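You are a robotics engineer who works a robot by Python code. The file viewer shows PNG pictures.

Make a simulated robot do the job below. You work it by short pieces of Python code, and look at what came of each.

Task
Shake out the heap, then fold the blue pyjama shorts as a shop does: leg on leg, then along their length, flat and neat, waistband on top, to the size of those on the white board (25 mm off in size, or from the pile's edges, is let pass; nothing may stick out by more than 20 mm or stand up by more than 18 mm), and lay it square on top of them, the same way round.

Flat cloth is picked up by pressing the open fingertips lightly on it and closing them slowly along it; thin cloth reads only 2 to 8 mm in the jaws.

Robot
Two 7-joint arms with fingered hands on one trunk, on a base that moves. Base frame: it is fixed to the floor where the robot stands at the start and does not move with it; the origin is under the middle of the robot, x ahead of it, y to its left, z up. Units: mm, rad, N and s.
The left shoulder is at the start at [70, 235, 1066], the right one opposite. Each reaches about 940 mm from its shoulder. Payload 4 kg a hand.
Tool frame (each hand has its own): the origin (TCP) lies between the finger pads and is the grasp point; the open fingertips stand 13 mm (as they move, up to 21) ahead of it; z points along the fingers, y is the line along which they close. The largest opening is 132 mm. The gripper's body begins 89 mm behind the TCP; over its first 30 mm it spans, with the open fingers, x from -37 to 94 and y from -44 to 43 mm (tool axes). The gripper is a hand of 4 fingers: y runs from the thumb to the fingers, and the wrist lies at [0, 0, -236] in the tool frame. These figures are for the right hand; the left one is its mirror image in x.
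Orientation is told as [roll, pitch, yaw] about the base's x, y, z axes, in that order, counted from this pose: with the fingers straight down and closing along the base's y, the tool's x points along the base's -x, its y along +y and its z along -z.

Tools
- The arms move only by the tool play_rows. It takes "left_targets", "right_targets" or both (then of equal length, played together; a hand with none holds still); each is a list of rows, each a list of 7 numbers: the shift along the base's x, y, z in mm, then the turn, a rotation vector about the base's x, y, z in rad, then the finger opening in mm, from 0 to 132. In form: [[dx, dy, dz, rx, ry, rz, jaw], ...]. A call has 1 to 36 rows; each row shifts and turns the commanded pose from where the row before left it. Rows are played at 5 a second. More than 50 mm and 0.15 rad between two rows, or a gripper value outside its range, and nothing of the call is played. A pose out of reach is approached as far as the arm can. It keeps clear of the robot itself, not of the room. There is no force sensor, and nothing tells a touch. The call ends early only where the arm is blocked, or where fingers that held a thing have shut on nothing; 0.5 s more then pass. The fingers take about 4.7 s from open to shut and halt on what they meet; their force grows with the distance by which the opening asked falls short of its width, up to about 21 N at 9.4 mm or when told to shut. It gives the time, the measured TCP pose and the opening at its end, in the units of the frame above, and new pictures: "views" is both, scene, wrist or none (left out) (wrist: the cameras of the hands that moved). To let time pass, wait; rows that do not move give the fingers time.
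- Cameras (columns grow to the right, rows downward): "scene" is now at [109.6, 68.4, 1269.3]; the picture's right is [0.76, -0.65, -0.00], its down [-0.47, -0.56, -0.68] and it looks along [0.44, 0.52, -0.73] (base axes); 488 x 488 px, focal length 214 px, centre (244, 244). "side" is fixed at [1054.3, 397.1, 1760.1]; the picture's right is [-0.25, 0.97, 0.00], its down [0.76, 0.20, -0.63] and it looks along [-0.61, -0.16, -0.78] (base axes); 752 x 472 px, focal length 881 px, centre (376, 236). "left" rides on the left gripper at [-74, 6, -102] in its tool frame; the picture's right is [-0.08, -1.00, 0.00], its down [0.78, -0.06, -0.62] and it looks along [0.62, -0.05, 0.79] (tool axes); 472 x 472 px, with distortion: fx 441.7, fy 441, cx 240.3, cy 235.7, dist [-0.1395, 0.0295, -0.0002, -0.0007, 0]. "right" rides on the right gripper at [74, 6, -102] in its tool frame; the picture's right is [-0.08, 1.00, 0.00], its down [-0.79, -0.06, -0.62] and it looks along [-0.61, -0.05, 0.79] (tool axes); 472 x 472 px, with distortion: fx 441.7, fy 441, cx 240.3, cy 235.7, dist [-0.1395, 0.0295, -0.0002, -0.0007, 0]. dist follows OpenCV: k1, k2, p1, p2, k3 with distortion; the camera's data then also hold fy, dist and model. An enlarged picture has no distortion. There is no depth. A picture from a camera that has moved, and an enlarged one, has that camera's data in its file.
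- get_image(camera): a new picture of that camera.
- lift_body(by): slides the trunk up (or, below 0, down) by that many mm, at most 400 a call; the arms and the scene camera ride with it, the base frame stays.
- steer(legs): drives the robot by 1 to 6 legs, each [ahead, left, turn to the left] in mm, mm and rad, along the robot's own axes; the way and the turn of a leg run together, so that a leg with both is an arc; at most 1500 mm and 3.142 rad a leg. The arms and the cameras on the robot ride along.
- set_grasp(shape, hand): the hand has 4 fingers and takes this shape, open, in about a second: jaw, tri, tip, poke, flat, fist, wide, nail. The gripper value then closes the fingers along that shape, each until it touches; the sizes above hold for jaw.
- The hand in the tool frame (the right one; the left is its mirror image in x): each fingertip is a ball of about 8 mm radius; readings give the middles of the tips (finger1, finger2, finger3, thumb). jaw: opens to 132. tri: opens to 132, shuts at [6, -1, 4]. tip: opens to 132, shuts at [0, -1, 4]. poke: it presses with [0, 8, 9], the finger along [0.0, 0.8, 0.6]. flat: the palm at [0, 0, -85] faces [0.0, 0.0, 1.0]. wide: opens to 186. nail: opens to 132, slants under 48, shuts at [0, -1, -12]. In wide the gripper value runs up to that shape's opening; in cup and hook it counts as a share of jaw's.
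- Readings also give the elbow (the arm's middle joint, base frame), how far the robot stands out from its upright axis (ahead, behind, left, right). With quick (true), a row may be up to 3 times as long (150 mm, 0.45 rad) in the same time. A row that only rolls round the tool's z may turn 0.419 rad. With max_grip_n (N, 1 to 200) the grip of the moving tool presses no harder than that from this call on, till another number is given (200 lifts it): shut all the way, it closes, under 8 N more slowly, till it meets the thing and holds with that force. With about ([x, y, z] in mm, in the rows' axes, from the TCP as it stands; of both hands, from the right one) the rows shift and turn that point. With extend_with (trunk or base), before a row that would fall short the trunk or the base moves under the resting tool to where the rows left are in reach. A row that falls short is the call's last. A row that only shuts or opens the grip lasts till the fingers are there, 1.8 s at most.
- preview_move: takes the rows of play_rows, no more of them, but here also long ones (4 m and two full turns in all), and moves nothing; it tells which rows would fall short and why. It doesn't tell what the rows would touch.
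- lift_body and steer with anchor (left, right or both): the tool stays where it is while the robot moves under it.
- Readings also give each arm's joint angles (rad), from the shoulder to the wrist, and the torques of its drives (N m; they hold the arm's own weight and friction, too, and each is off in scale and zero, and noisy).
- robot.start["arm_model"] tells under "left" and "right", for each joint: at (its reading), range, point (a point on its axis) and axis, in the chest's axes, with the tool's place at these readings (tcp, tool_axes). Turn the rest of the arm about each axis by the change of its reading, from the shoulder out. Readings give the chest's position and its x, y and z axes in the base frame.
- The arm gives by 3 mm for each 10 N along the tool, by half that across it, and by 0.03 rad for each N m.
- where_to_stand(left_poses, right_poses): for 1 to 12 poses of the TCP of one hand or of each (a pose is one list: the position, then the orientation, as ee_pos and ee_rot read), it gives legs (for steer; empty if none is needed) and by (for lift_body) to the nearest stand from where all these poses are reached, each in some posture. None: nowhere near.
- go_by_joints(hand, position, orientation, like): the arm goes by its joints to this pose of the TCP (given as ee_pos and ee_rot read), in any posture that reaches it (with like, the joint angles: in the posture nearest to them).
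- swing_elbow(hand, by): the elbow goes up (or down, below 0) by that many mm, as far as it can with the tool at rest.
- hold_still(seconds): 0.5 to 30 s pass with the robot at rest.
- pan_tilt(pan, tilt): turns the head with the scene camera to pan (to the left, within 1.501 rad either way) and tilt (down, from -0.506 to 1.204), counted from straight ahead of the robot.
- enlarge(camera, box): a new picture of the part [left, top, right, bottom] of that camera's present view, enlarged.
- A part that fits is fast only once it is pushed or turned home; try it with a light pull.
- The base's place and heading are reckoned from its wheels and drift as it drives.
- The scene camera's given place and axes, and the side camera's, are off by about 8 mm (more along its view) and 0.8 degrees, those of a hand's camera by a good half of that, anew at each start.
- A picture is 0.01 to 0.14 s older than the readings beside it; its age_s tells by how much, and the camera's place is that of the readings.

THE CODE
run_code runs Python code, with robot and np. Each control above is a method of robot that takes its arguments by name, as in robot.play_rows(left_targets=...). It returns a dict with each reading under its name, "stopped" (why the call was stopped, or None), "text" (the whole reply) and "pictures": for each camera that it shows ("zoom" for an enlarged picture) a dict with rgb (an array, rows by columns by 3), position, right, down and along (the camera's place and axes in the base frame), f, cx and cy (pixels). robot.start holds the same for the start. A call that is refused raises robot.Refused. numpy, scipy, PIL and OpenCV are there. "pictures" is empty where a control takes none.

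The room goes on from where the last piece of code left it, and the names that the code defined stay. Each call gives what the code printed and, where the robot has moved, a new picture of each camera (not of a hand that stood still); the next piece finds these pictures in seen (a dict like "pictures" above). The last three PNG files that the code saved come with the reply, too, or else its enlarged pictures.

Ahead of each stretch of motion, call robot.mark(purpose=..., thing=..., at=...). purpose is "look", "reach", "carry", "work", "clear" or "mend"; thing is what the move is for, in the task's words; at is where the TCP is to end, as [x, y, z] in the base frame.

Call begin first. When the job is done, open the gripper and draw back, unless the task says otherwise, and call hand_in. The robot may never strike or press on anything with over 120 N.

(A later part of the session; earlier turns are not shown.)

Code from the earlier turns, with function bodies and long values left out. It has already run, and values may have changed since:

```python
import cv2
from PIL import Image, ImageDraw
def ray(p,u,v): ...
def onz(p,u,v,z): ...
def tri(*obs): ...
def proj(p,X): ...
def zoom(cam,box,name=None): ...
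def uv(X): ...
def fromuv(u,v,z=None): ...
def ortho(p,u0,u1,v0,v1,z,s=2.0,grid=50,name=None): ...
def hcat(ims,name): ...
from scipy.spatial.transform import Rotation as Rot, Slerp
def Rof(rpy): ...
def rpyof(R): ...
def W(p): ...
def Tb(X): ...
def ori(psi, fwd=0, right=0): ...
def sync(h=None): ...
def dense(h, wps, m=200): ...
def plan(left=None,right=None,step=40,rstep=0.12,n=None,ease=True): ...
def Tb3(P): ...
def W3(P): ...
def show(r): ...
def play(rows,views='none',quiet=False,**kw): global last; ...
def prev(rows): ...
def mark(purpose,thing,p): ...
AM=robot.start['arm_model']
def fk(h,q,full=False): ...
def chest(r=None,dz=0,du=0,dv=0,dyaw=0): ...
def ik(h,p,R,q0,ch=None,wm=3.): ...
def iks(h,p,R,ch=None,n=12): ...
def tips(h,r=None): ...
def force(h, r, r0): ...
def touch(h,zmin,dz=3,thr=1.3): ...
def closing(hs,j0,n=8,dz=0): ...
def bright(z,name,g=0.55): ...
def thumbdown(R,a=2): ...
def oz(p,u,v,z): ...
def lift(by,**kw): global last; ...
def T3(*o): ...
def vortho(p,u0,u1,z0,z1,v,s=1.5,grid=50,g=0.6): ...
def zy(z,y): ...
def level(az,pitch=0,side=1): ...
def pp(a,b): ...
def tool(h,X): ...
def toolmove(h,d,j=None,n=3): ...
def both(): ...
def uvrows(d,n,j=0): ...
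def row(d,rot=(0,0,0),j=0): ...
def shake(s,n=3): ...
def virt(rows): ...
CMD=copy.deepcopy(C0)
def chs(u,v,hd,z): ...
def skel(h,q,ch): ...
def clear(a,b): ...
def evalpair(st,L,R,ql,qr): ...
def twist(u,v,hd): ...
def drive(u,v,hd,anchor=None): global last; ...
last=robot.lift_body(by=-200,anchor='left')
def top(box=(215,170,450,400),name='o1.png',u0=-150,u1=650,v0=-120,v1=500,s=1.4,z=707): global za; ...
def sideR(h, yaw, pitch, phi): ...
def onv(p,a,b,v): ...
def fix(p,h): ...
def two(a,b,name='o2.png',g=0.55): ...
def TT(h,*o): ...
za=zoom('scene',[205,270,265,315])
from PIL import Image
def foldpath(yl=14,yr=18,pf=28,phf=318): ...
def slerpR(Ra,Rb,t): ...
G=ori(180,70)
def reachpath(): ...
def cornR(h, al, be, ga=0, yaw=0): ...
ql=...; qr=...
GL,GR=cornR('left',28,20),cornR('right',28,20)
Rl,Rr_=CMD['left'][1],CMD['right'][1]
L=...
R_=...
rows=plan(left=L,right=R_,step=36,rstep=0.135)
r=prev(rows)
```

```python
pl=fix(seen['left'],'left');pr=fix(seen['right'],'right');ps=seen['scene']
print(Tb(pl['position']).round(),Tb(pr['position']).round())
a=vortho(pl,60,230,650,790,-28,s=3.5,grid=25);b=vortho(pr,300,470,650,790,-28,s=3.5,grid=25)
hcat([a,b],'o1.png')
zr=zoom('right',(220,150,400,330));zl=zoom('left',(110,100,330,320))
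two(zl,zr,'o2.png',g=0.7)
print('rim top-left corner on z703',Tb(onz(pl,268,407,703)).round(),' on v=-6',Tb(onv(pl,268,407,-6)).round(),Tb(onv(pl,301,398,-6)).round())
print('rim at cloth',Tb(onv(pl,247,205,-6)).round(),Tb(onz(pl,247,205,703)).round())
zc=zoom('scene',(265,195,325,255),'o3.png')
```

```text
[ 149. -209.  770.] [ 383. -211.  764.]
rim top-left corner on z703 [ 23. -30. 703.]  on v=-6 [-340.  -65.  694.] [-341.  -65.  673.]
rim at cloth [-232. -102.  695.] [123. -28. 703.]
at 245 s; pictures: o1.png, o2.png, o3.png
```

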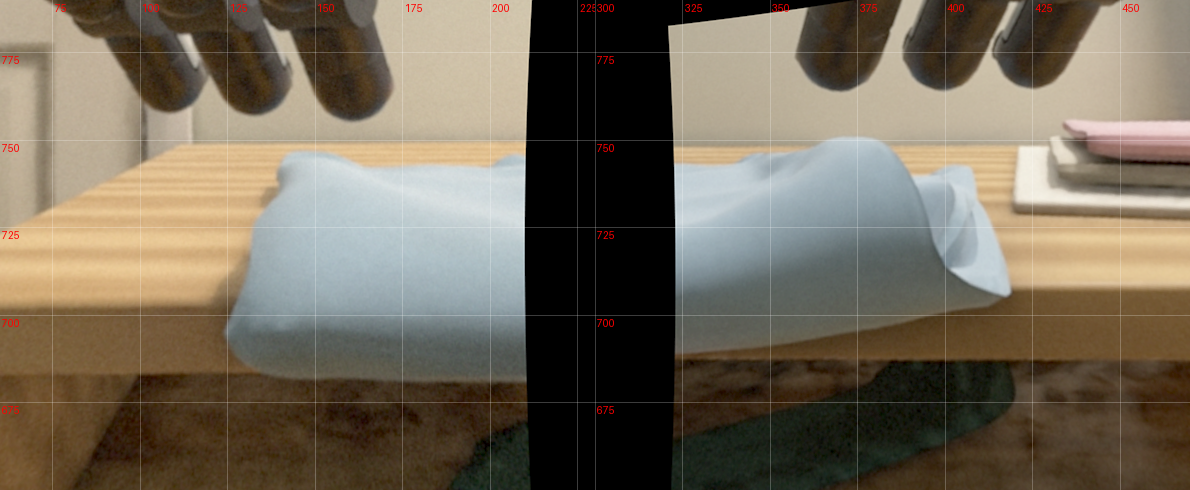

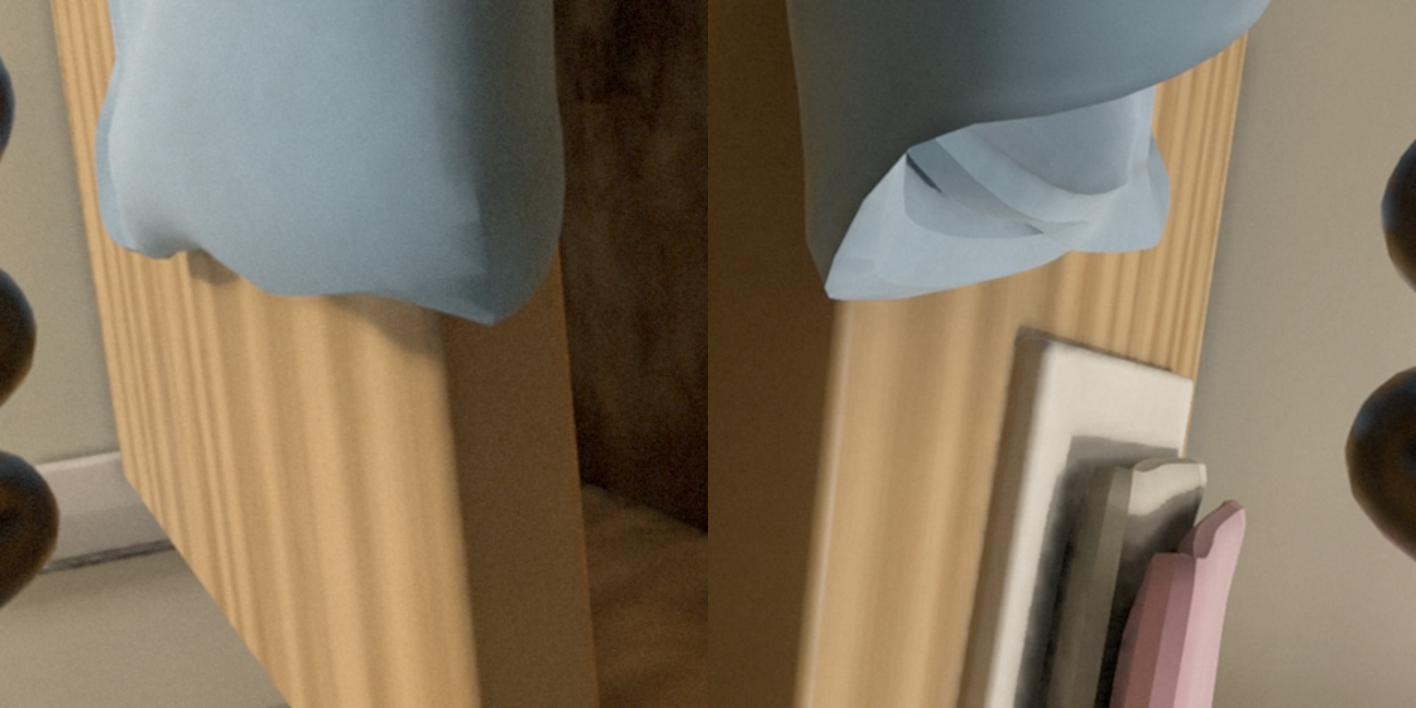

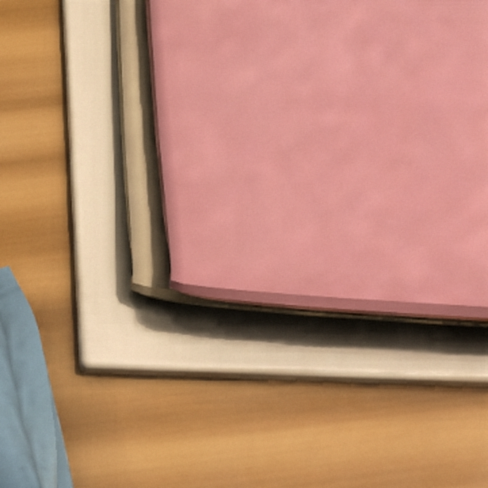

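```python
zc=zoom('scene',(135,265,175,305));zs=zoom('side',(330,255,380,295));zl=zoom('left',(240,370,320,450))
hcat([Image.fromarray(z['rgb']) for z in (zc,zs,zl)],'o1.png')
GL,GR=cornR('left',28,2),cornR('right',28,2)
L=[((138,-66,709),slerpR(CMD['left'][1],GL,0.7),78),((157,-29,704),GL,78)]
R_=[((393,-66,712),slerpR(CMD['right'][1],GR,0.7),86),((374,-29,708),GR,86)]
rows=plan(left=L,right=R_,step=14,rstep=0.1);r=prev(rows)
```

```text
7 rows: every row is in reach
left fingertips at the last pose, as now bent (base frame): [[489.0, 193.0, 748.0], [466.0, 196.0, 749.0], [443.0, 200.0, 750.0], [465.0, 192.0, 657.0]]
right fingertips at the last pose, as now bent (base frame): [[649.0, 247.0, 754.0], [664.0, 265.0, 753.0], [680.0, 281.0, 754.0], [668.0, 261.0, 661.0]]
at 245 s; pictures: scene, side, o1.png
```

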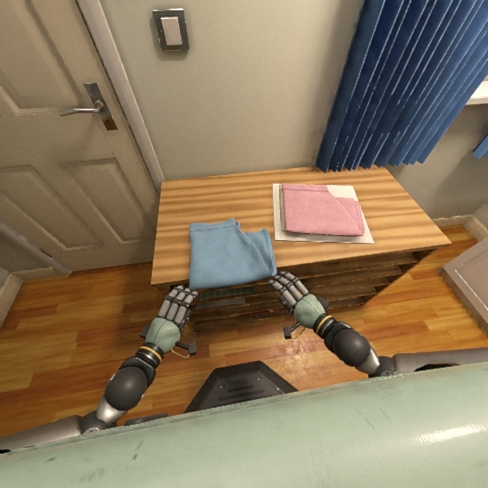

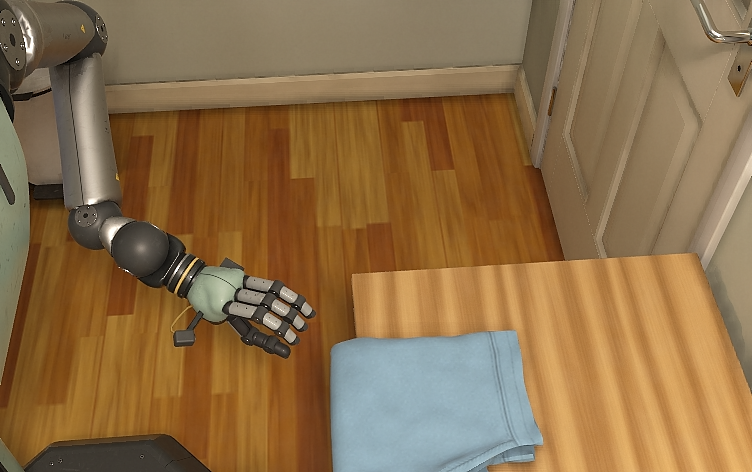

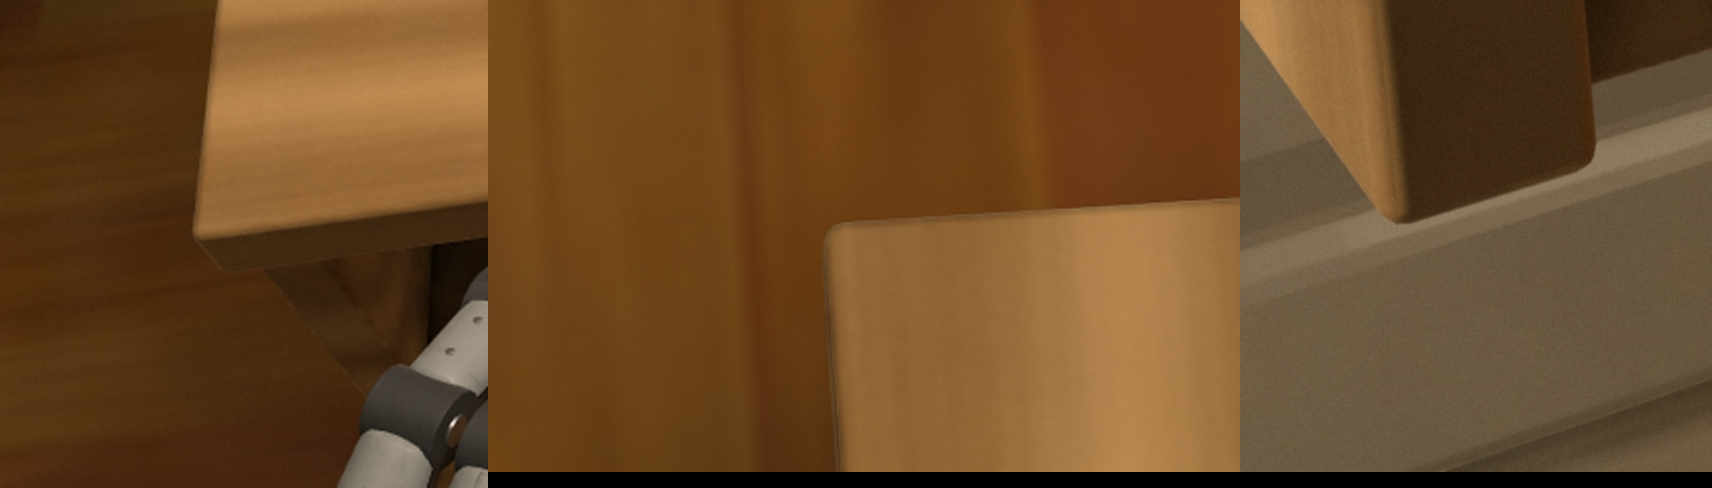

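```python
zlf=fix(zl,'left')
print(T3((zc,194,238),(zlf,1399-1240,222)),T3((zc,194,238),(zs,826-488,226)),T3((zc,194,238),(zs,826-488,226),(zlf,1399-1240,222)))
print(T3((zc,223,271),(zlf,1594-1240,164)))
# pile corners: right wrist + scene
zr=fix(zoom('right',(290,225,370,305)),'right');zc2=zoom('scene',(268,222,298,252))
two(zr,zc2,'o1.png',g=0.8)
```

```text
(array([ -2.,   1., 692.]), [1.6, 1.6]) (array([ -4.,   1., 690.]), [0.6, 0.6]) (array([ -2.,   1., 692.]), [1.6, 0.3, 1.7])
(array([ -3.,   2., 669.]), [1.3, 1.3])
at 245 s; pictures: o1.png
```

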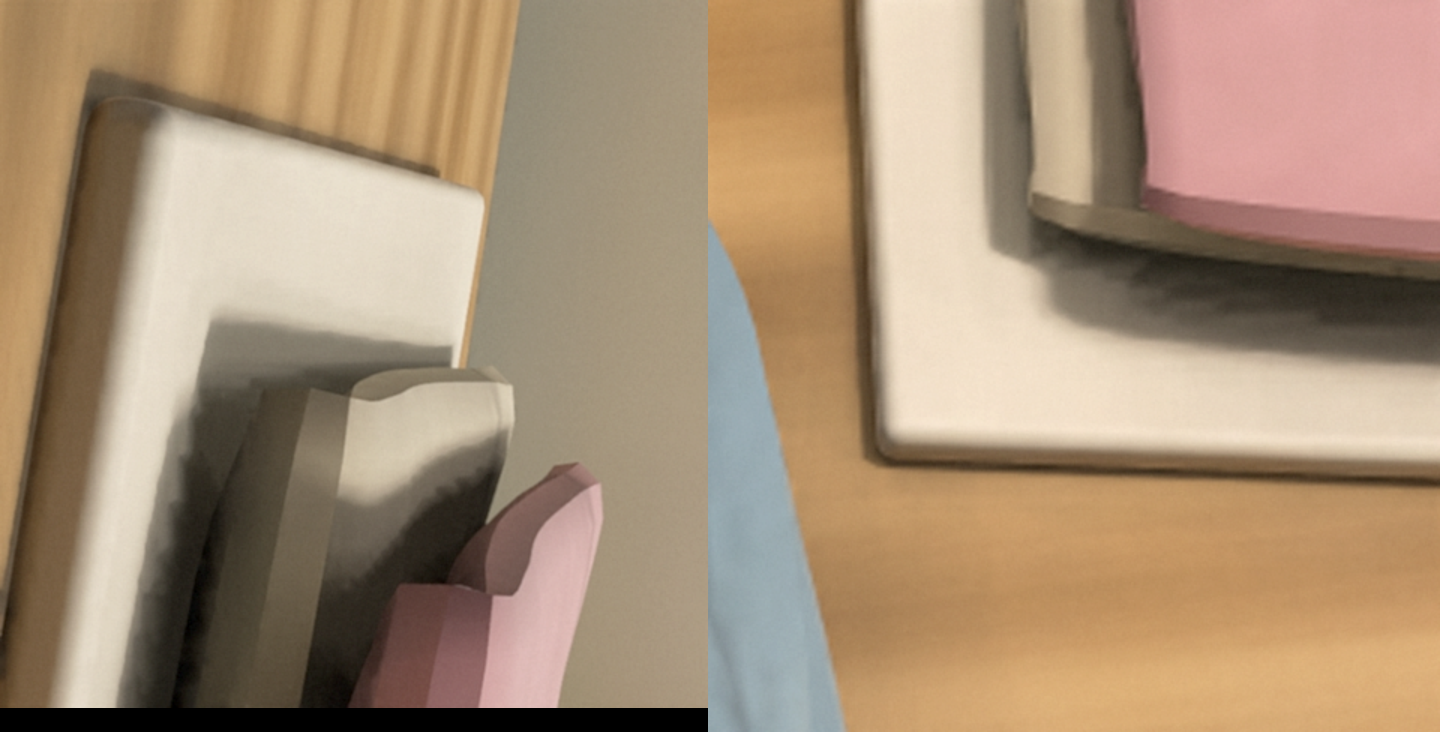

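```python
for nm,a,b in [('board',(165,110),(885,435)),('board bottom',(92,103),(883,459)),('olive top',(352,398),(1033,192)),('pink top',(493,595),(1147,186)),('pink tip',(400,585),(1143,208))]:
    print(nm,T3((zr,a[0]/1.5,a[1]/1.5),(zc2,(b[0]-708)/1.5,b[1]/1.5)))
GL,GR=cornR('left',28,2),cornR('right',28,2)
L=[((138,-62,705),slerpR(CMD['left'][1],GL,0.7),80),((156,-23,699),GL,80)]
R_=[((394,-62,710),slerpR(CMD['right'][1],GR,0.7),88),((376,-23,704),GR,88)]
rows=plan(left=L,right=R_,step=14,rstep=0.1);r=prev(rows)
if 'every row' in r['text']:
    play(rows)
```

```text
board (array([446., 107., 709.]), [0.3, 0.3])
board bottom (array([447., 107., 702.]), [0.3, 0.3])
olive top (array([477., 140., 724.]), [0.6, 0.6])
pink top (array([488., 125., 740.]), [0.5, 0.5])
pink tip (array([490., 128., 732.]), [0.6, 0.6])
8 rows: every row is in reach
left fingertips at the last pose, as now bent (base frame): [[486.0, 198.0, 743.0], [463.0, 201.0, 744.0], [441.0, 205.0, 745.0], [462.0, 197.0, 652.0]]
right fingertips at the last pose, as now bent (base frame): [[649.0, 254.0, 750.0], [664.0, 271.0, 750.0], [680.0, 288.0, 750.0], [668.0, 267.0, 657.0]]
t 247.1 stopped None ["left joints allow a turn about the tool's z of: [3.665, -3.142]", "right joints allow a turn about the tool's z of: [2.443, -3.84]"]
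left [156.9 -23.7 699.6] err [ 0.9 -0.7  0.6] rerr 0.007 w 78.7 q [ 0.15  0.75 -1.44  1.75  0.94  0.1   0.57] elb [-205. -364.  887.]
   tips [[-22.6, 46.2, 4.6], [-0.4, 47.4, 4.9], [23.0, 48.3, 4.7], [0.0, -48.8, 3.7]] tq [5.37, 3.99, 4.49, 6.79, 1.22, 0.85, -0.02]
right [376.5 -23.4 704.2] err [ 0.5 -0.4  0.2] rerr 0.007 w 85.2 q [ 0.16  0.85 -1.46  1.78  0.95  0.12  0.65] elb [ 723. -366.  910.]
   tips [[23.0, 52.2, 5.1], [0.3, 51.9, 5.4], [-22.8, 51.5, 5.3], [0.2, -53.2, 4.5]] tq [5.9, 7.5, 3.44, 7.79, 1.15, 0.8, 0.09]
chest [ 245.9 -476.9 1158.2] hd 89.9
at 247 s; pictures: scene, right, left, side
```

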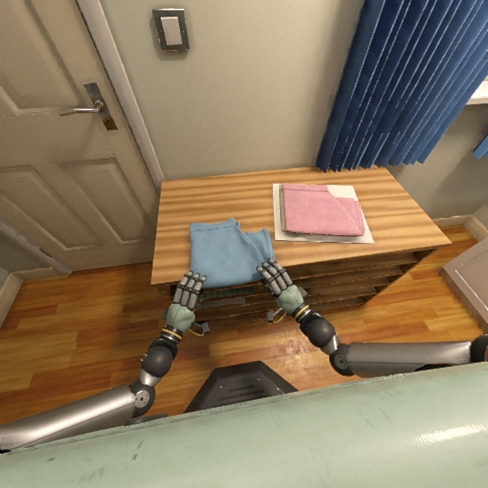

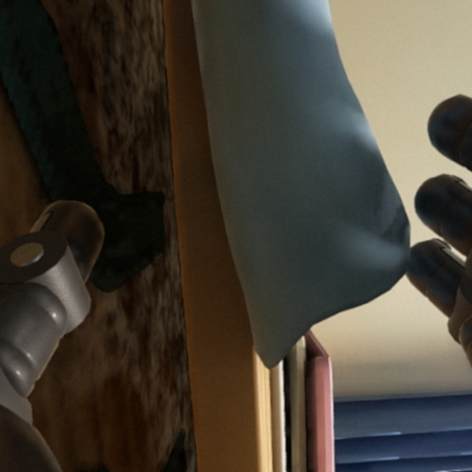

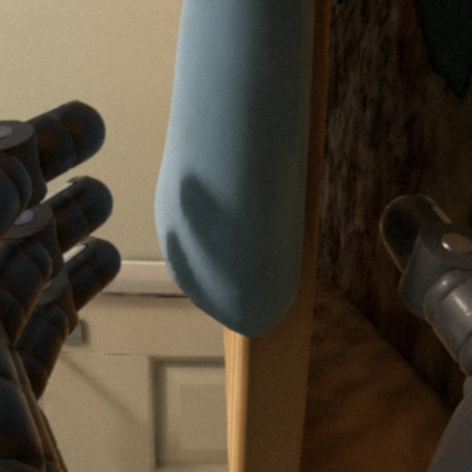

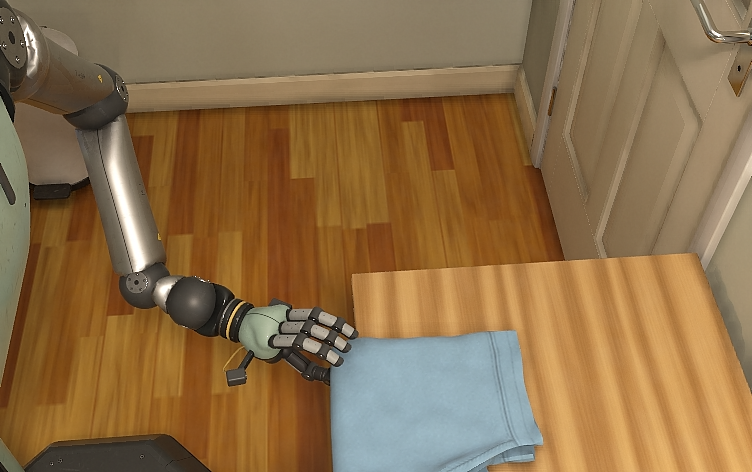

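```python
n=14
rows={'left':np.array([row((0,0.1,11/n),j=max(0,80*(1-(i+1)/n))) for i in range(n)]),'right':np.array([row((0,0.1,11/n),j=max(0,88*(1-(i+1)/n))) for i in range(n)])}
play(rows,quiet=True,max_grip_n=10)
play({'left':np.array([row((0,0,0),j=0)]*2),'right':np.array([row((0,0,0),j=0)]*2)},max_grip_n=10)
top(box=(170,190,320,340),name='o1.png',u0=50,u1=550,v0=-120,v1=320,s=2,z=712)
```

```text
t 254.5 stopped None ["left joints allow a turn about the tool's z of: [3.665, -3.142]", "right joints allow a turn about the tool's z of: [2.443, -3.665]"]
left [157.6 -22.3 709.7] err [ 1.6 -0.7 -0.3] rerr 0.007 w 13.9 q [ 0.15  0.77 -1.44  1.79  0.93  0.08  0.56] elb [-208. -363.  891.]
   tips [[-22.6, 13.1, 3.9], [-0.2, 15.0, 4.8], [23.6, 14.1, 4.3], [-0.3, -9.9, 1.8]] tq [5.56, 4.98, 4.41, 7.03, 1.32, 0.68, -0.06]
right [376.4 -22.1 715.4] err [ 0.4 -0.5  0.4] rerr 0.009 w 13.2 q [ 0.16  0.87 -1.45  1.82  0.94  0.1   0.64] elb [ 728. -366.  915.]
   tips [[22.7, 12.9, 3.5], [-0.6, 15.0, 4.4], [-23.7, 11.3, 3.4], [0.0, -8.9, 0.7]] tq [5.36, 6.4, 3.21, 7.33, 1.35, 0.88, -0.01]
chest [ 246.  -476.9 1158.2] hd 89.9
at 255 s; pictures: scene, right, left, side, o1.png
```

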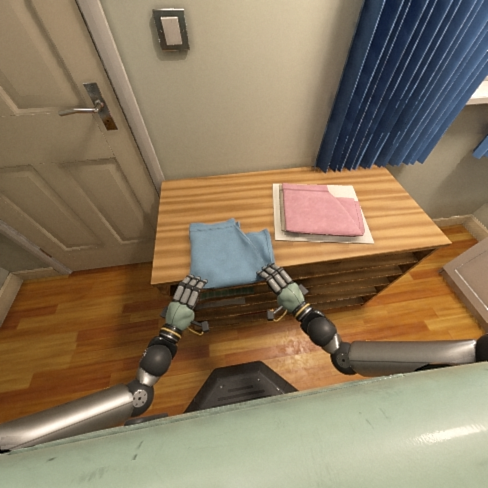

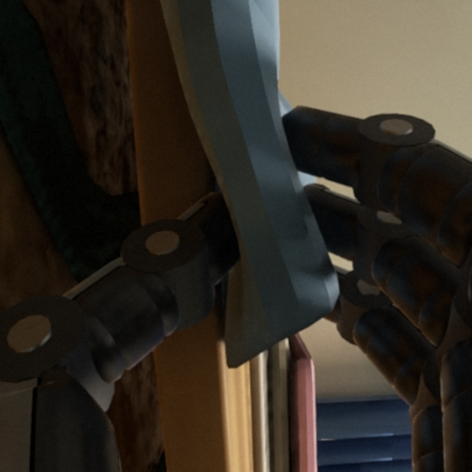

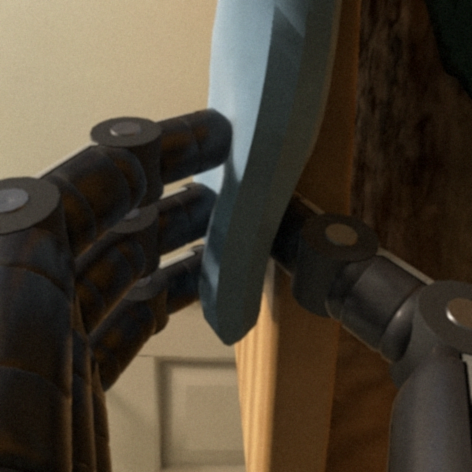

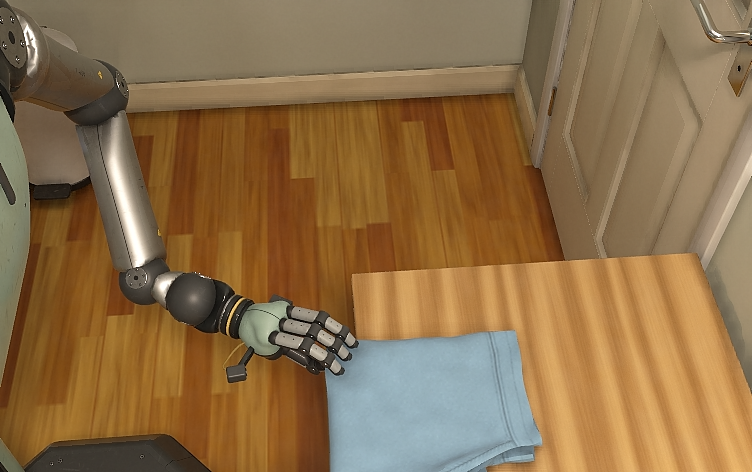

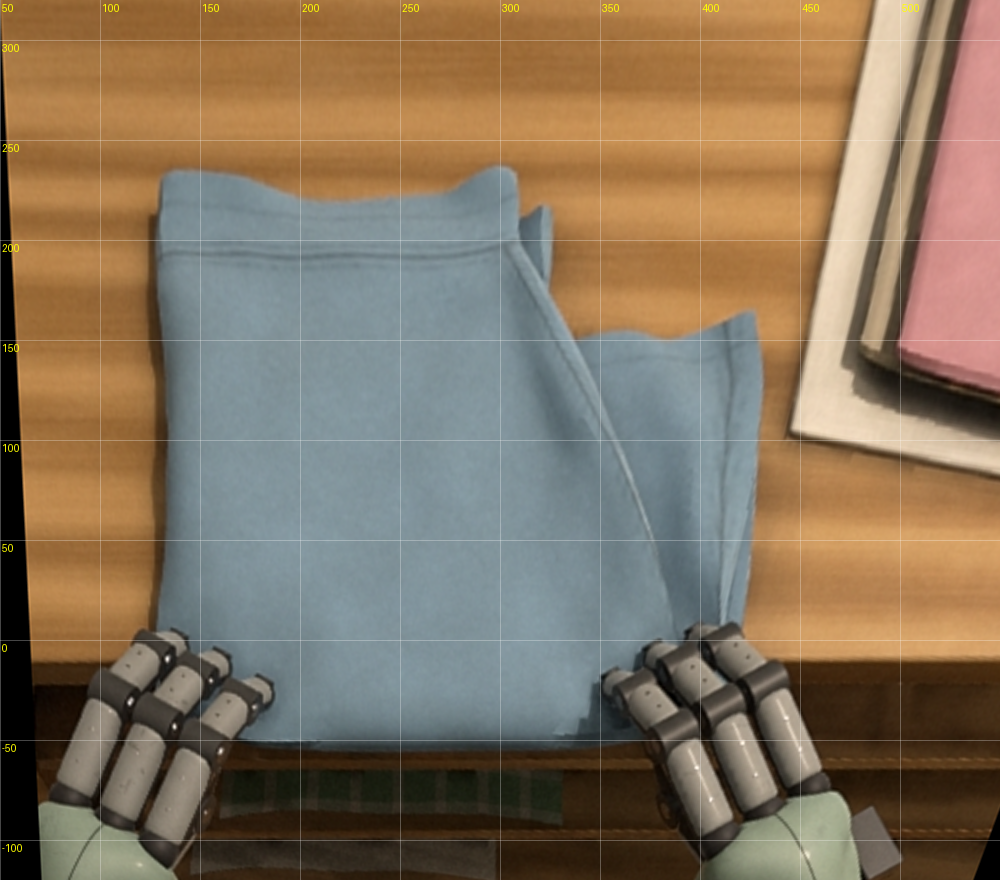

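```python
wp=[((-12,755),12),((25,830),30),((85,905),46),((160,970),56),((235,1003),60),((275,1010),60)]
L=[((156,*p),cornR('left',28,2,g),0) for p,g in wp];R_=[((376,p[0],p[1]+3),cornR('right',28,2,g),0) for p,g in wp]
rows=plan(left=L,right=R_,step=22,rstep=0.09);r=prev(rows)
if 'every row' in r['text']:
    mark('carry','blue pyjama shorts: onto the pile on the white board',(733,100,760))
    play(rows)
    top(box=(170,150,340,320),name='o1.png',u0=50,u1=550,v0=-120,v1=420,s=1.6,z=712)
    Image.fromarray(za['rgb']).resize((976,976)).save('o1.png')
```

```text
23 rows: every row is in reach
left fingertips at the last pose, as now bent (base frame): [[384.0, 491.0, 1023.0], [363.0, 492.0, 1013.0], [342.0, 488.0, 1004.0], [368.0, 469.0, 1005.0]]
right fingertips at the last pose, as now bent (base frame): [[549.0, 548.0, 1026.0], [565.0, 562.0, 1016.0], [585.0, 570.0, 1006.0], [575.0, 540.0, 1008.0]]
t 259.6 stopped None ["left joints allow a turn about the tool's z of: [5.76, -1.047]", "right joints allow a turn about the tool's z of: [1.047, -5.76]"]
left [ 158.2  275.3 1010.3] err [2.2 0.3 0.3] rerr 0.004 w 11.8 q [ 1.57  0.49 -1.19  1.17 -1.26 -0.03  2.07] elb [-126.  -87. 1169.]
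   tips [[-22.6, 13.1, 3.9], [-0.2, 15.0, 4.8], [24.0, 11.3, 4.4], [-0.8, -10.0, 1.9]] tq [25.42, 1.42, 9.62, 1.29, 1.31, -0.39, -0.19]
right [ 376.5  275.8 1013.4] err [0.5 0.8 0.4] rerr 0.011 w 12.2 q [ 1.6   0.56 -1.24  1.16 -1.25  0.06  2.02] elb [ 641. -100. 1178.]
   tips [[22.7, 12.9, 3.5], [0.3, 13.8, 5.0], [-23.7, 11.3, 3.4], [0.2, -10.5, 2.3]] tq [24.32, 1.23, 8.98, 1.77, 1.22, -0.2, -0.02]
chest [ 246.1 -473.1 1158.6] hd 89.9
at 260 s; pictures: scene, right, left, side, o1.png
```

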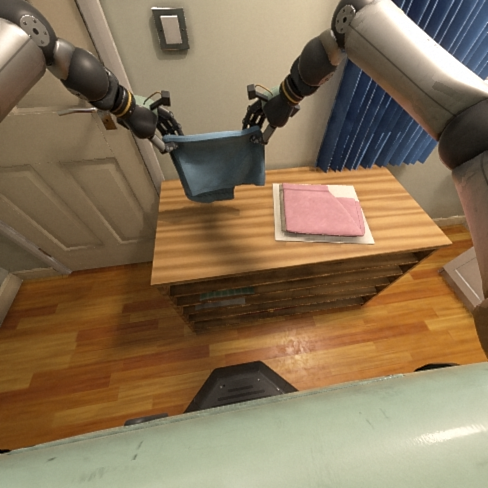

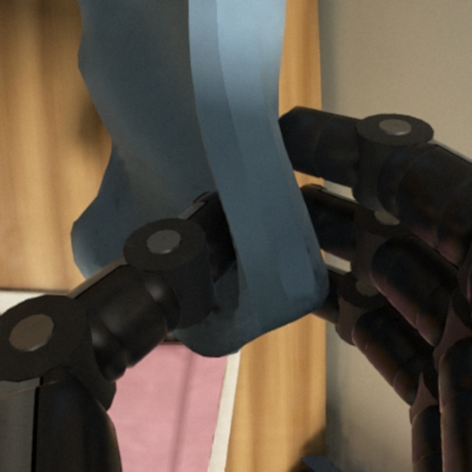

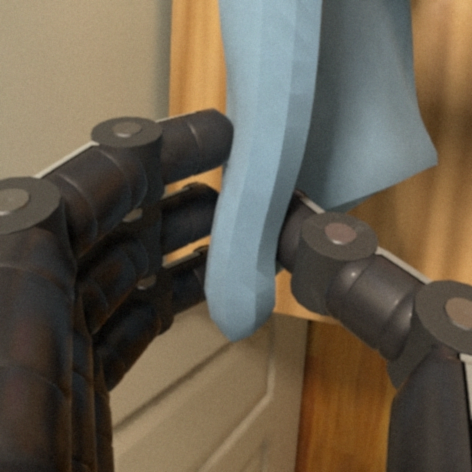

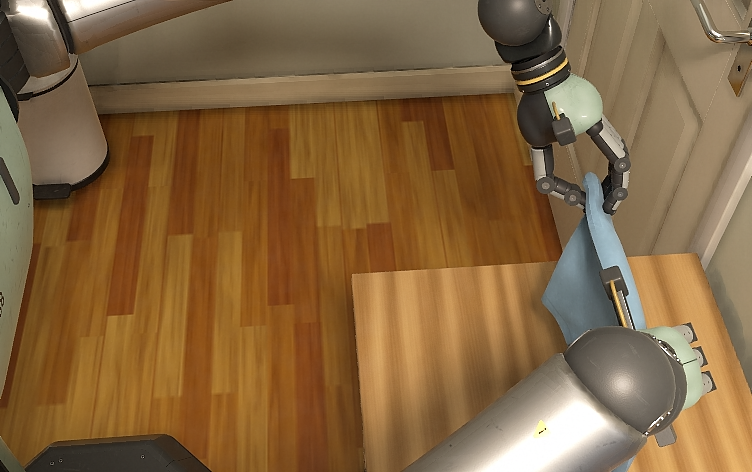

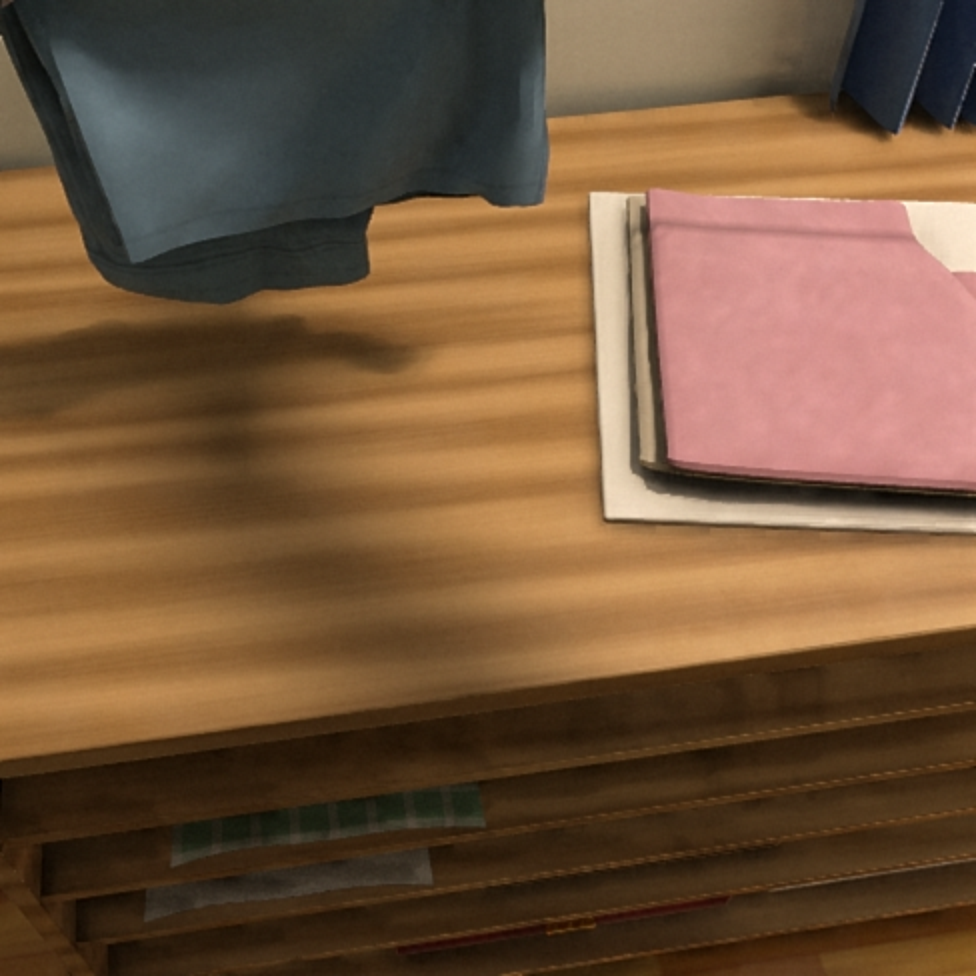

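```python
pl=fix(seen['left'],'left');pr=fix(seen['right'],'right');pS=seen['side']
print('inner hem corner',T3((za,66,131),(pS,541,300)),T3((za,66,131),(pl,437,165)),T3((pl,437,165),(pS,541,300)))
z1=zoom('scene',(155,115,285,245));z2=zoom('side',(500,160,700,380))
hcat([Image.fromarray((255*(z1['rgb']/255.)**0.6).astype(np.uint8)).resize((976,976),Image.BICUBIC),Image.fromarray(z2['rgb']).crop((150,0,650,472)).resize((1000,944),Image.BICUBIC)],'o1.png')
two(zoom('left',(200,0,472,272)),zoom('right',(0,0,400,400)),'o2.png',g=0.6)
```

```text
inner hem corner (array([172., 231., 852.]), [2.2, 2.2]) (array([175., 229., 856.]), [4.2, 4.2]) (array([179., 229., 858.]), [1.1, 1.1])
at 261 s; pictures: o1.png, o2.png
```

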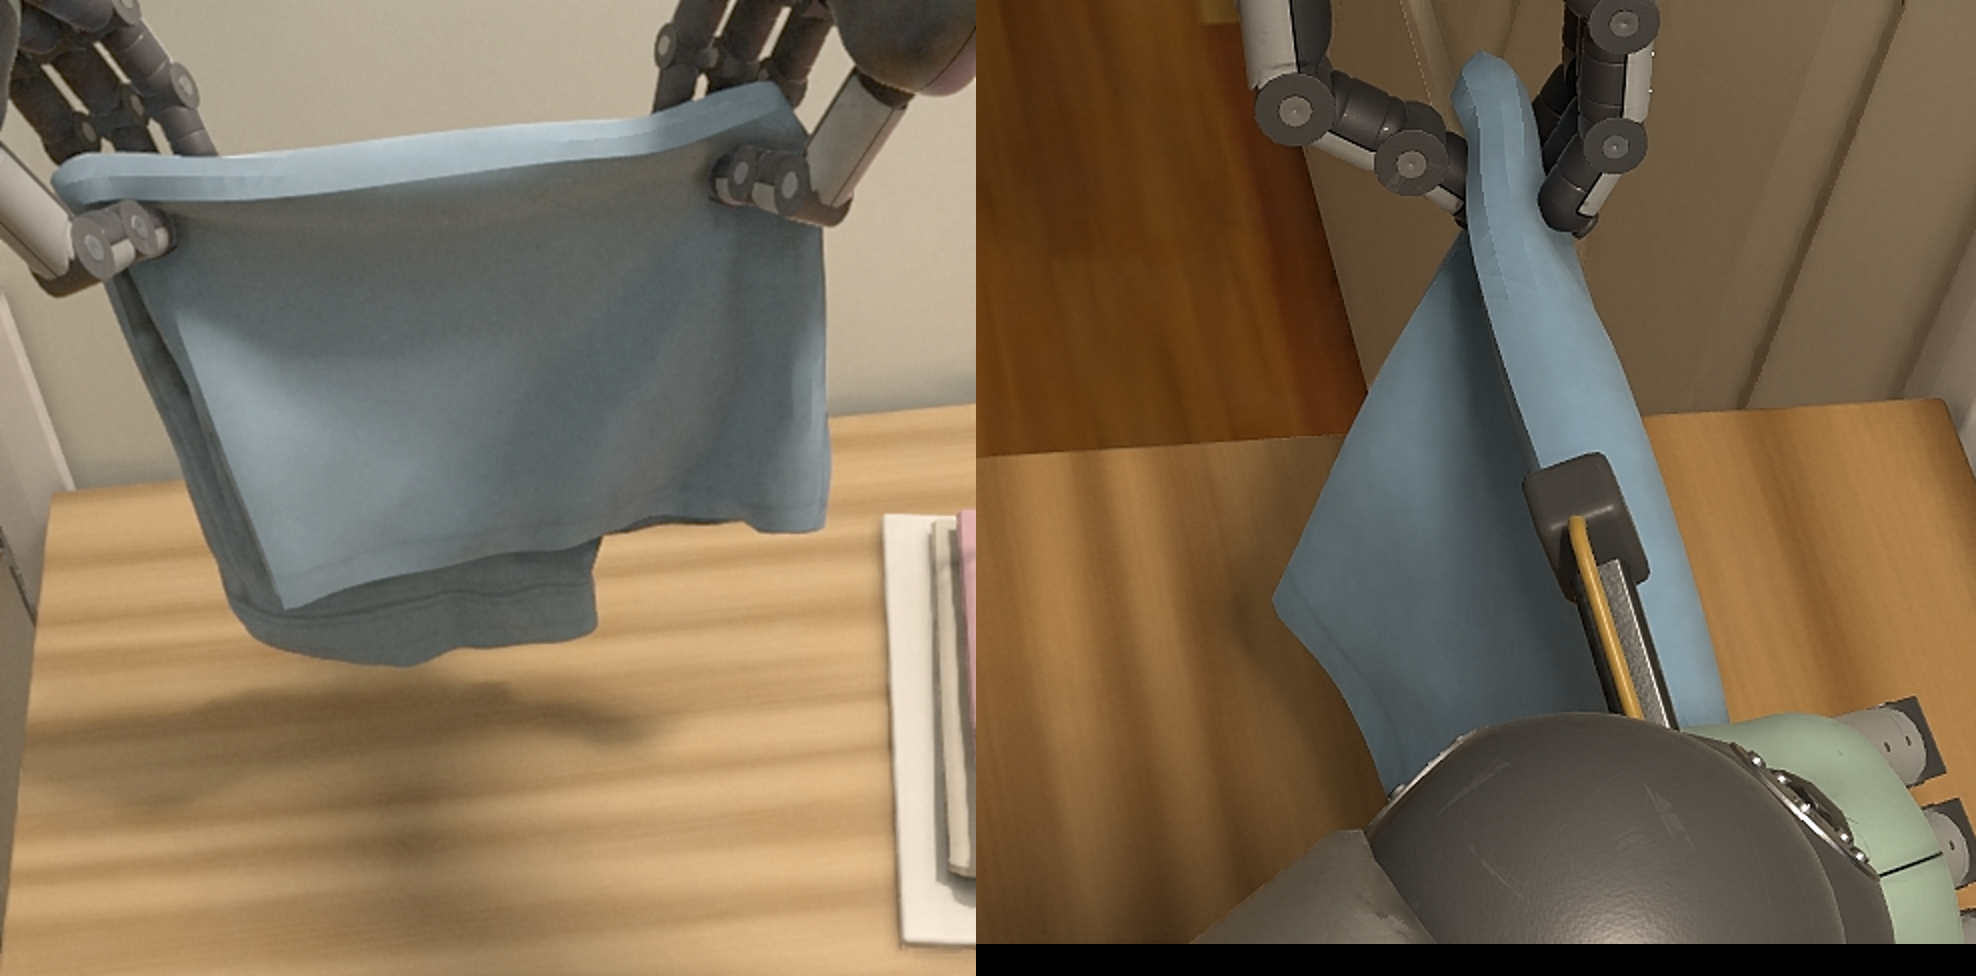

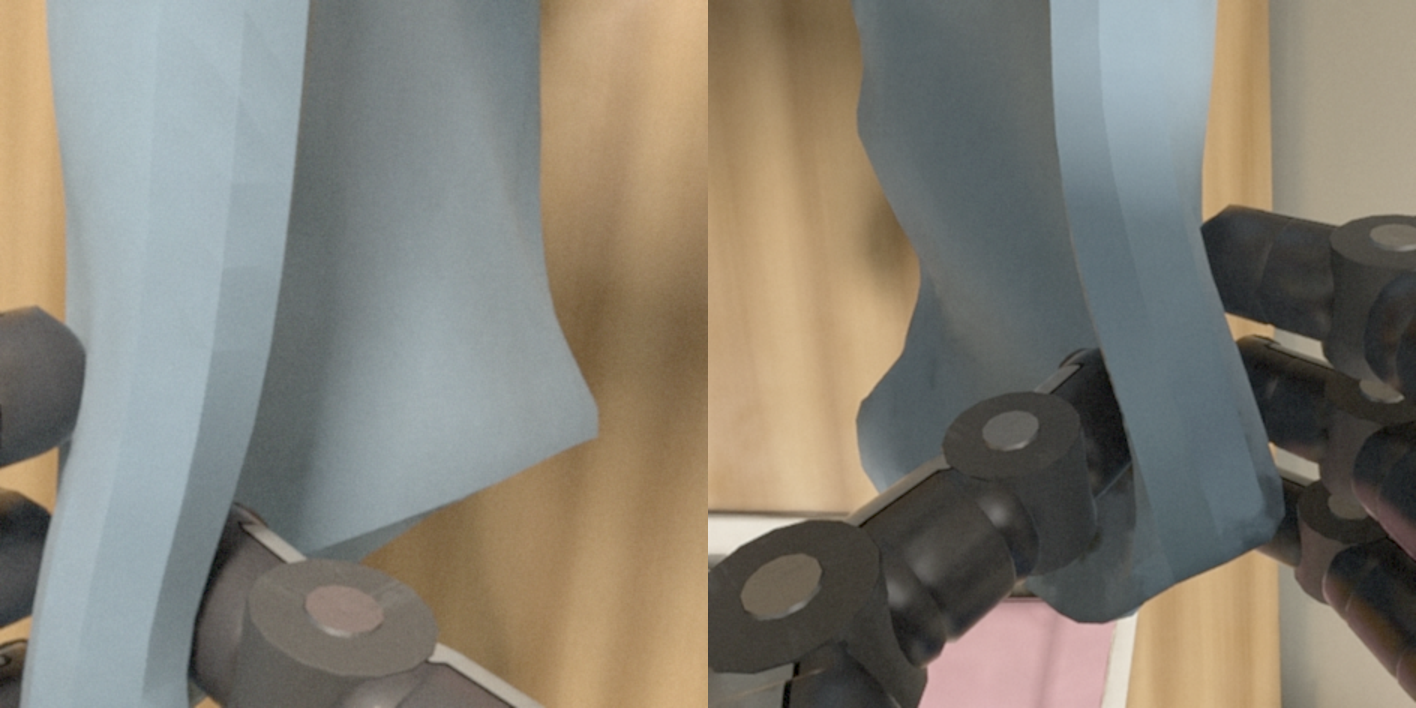

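```python
drive(494.5,-366,77)
z2=zoom('scene',(150,110,340,300));Image.fromarray(z2['rgb']).resize((976,976),Image.BICUBIC).save('o1.png');ortho(z2,420,920,0,520,735,s=1.8).save('o2.png')
```

```text
leg [ 1.40465e+02 -2.34876e+02 -2.25000e-01]
t 263.0 stopped None []
left [ 583.1  390.3 1009.5] err [0. 0. 0.] rerr 0.0 w 11.8 q [ 1.57  0.49 -1.19  1.17 -1.25 -0.03  2.07] elb [ 223.   99. 1169.]
   tips [[-22.6, 13.1, 3.9], [0.0, 14.6, 5.2], [24.0, 11.3, 4.4], [-0.1, -11.4, 1.6]] tq [26.19, 1.89, 9.68, 1.72, 1.15, -0.35, -0.08]
right [ 795.5  341.4 1012.6] err [0. 0. 0.] rerr 0.0 w 12.2 q [ 1.6   0.56 -1.24  1.16 -1.25  0.06  2.03] elb [ 971.  -83. 1178.]
   tips [[22.7, 12.9, 3.5], [0.3, 13.8, 5.0], [-23.7, 11.3, 3.4], [-0.3, -10.7, 1.9]] tq [24.78, 1.23, 8.78, 1.69, 1.22, -0.07, 0.02]
chest [ 502.4 -359.  1158.4] hd 76.8
base [ 500. -364.]
at 263 s; pictures: scene, right, left, side, o1.png, o2.png
```

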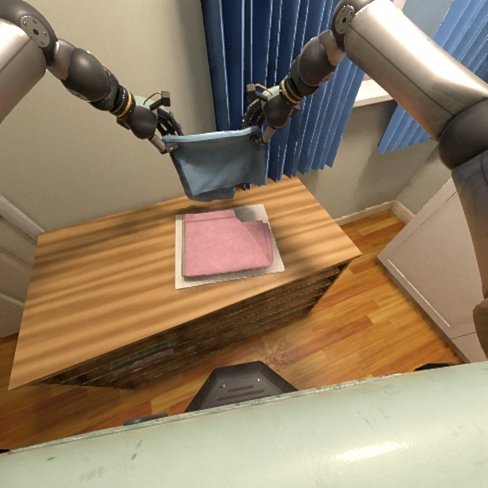

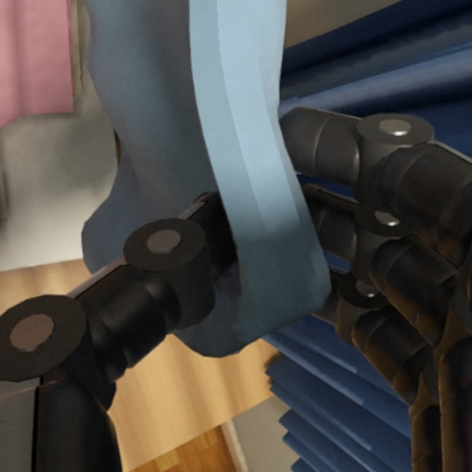

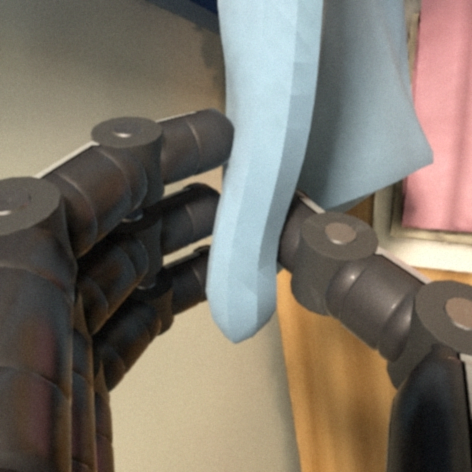

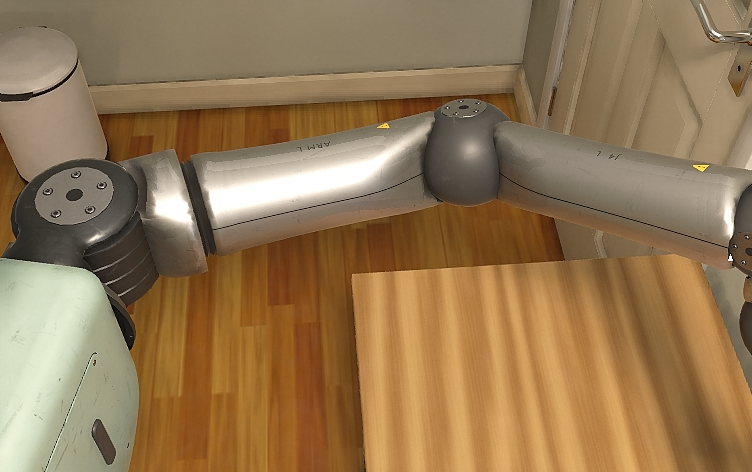

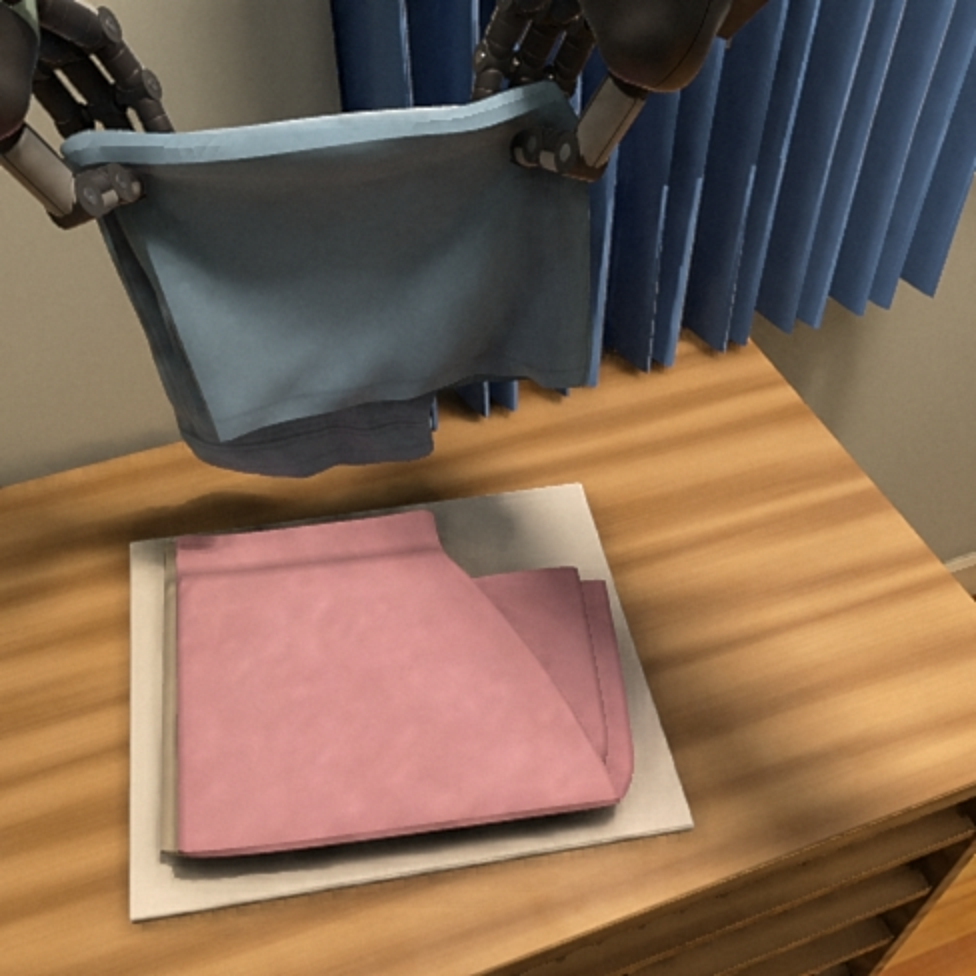

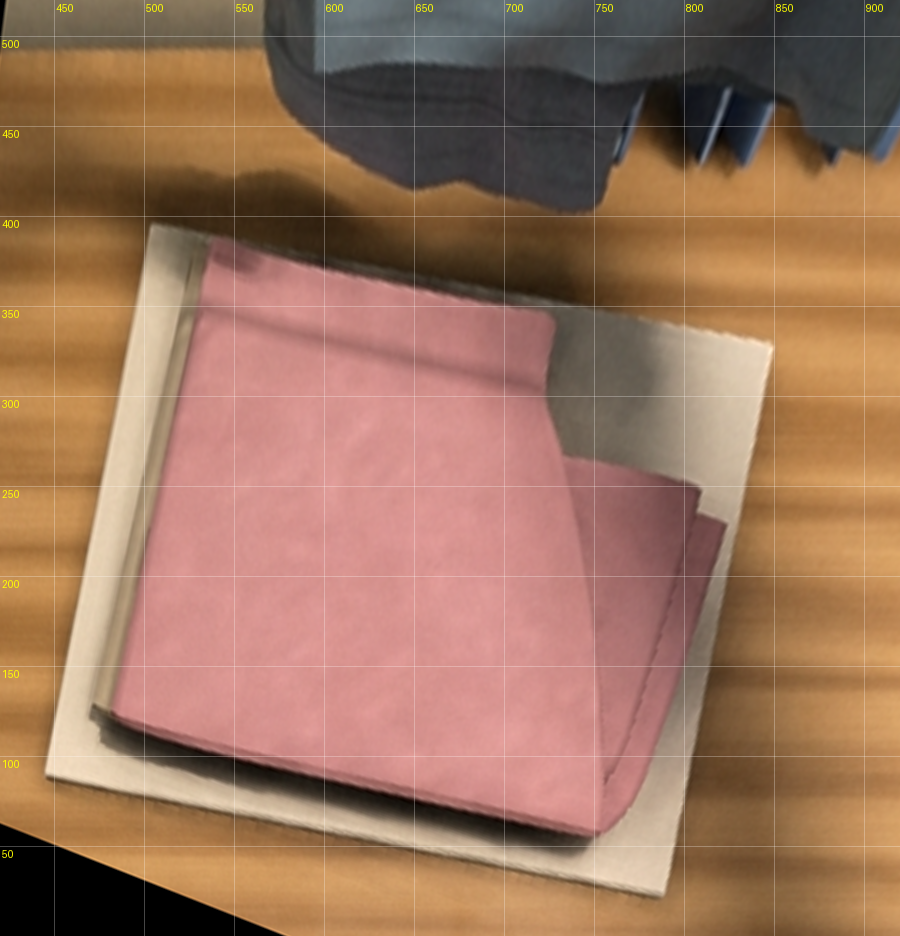

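```python
pl=fix(seen['left'],'left');pr=fix(seen['right'],'right')
print('pink far-left',T3((z2,177/2,538/2),(pl,403,231)),'waist right',T3((z2,432/2,511/2),(pr,72,111)))
print('board far-left',T3((z2,130/2,543/2),(pl,378,256)),'board far right',T3((z2,581/2,484/2),(pr,83,258)))
O=np.array([483.,122.]);YAW=-12.6;ex=np.array([np.cos(np.radians(YAW)),np.sin(np.radians(YAW))]);ey=np.array([-ex[1],ex[0]])
def PP(x,y,z): return (*(O+x*ex+y*ey),z)
def toP(t): t=np.array(t,float);d=t[:2]-O;return np.array([d@ex,d@ey,t[2]])
def portho(p,x0=-60,x1=380,y0=-80,y1=360,z=735,s=2.2,grid=50,name=None,g=0.8):
    xs=np.arange(x0,x1,1/s);ys=np.arange(y1,y0,-1/s);X,Y=np.meshgrid(xs,ys)
    T=np.stack([O[0]+X*ex[0]+Y*ey[0],O[1]+X*ex[1]+Y*ey[1],np.full_like(X,z)],-1).reshape(-1,3)
    q=proj(p,W3(T)).reshape(*X.shape,2).astype(np.float32)
    im=cv2.remap(np.ascontiguousarray(p['rgb']),q[...,0]-.5,q[...,1]-.5,cv2.INTER_CUBIC);im=Image.fromarray((255*(im/255.)**g).astype(np.uint8));d=ImageDraw.Draw(im,'RGBA')
    if grid:
        for x in range(int(np.ceil(x0/grid)*grid),int(x1),grid): d.line([((x-x0)*s,0),((x-x0)*s,im.size[1])],fill=(255,255,255,70));d.text(((x-x0)*s+2,2),str(x),fill=(255,0,0,255))
        for y in range(int(np.ceil(y0/grid)*grid),int(y1),grid): d.line([(0,(y1-y)*s),(im.size[0],(y1-y)*s)],fill=(255,255,255,70));d.text((2,(y1-y)*s+2),str(y),fill=(255,0,0,255))
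    if name: im.save(name)
    return im
zp=zoom('scene',(170,190,290,295));portho(zp,name='o1.png');zpink=zp
print([toP(Tb(CMD[h][0])).round(1) for h in CMD],toP((500,-364,0)),toP(Tb(zp['position'])))
def lay(wp,xl=26,xr=246,dzr=3,dyr=0,**kw):
    return plan(left=[(PP(xl,y,z),cornR('left',28,2,g,YAW),0) for y,z,g in wp],right=[(PP(xr,y+dyr,z+dzr),cornR('right',28,2,g,YAW),0) for y,z,g in wp],**kw)
wp1=[(300,985,60),(298,958,60),(275,940,58),(255,908,56),(215,892,52),(170,878,48)]
wp2=[(110,838,42),(60,795,36),(30,765,30)]
r=prev(lay(wp1+wp2,step=22,rstep=0.09))
```

```text
pink far-left (array([542., 377., 745.]), [3.4, 3.4]) waist right (array([726., 334., 745.]), [0.2, 0.2])
board far-left (array([513., 405., 723.]), [9.7, 9.7]) board far right (array([838., 304., 760.]), [1.8, 1.8])
[array([  39.2,  283.7, 1009.5]), array([ 257.1,  282.3, 1012.6])] [ 122.60820027 -470.5871112     0.        ] [ 135.63407438 -336.8207645  1350.9       ]
20 rows: every row is in reach
left fingertips at the last pose, as now bent (base frame): [[767.0, 473.0, 780.0], [746.0, 481.0, 775.0], [725.0, 486.0, 767.0], [746.0, 466.0, 756.0]]
right fingertips at the last pose, as now bent (base frame): [[941.0, 493.0, 782.0], [960.0, 506.0, 779.0], [980.0, 514.0, 769.0], [963.0, 491.0, 759.0]]
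at 266 s; pictures: scene, right, side, o1.png
```

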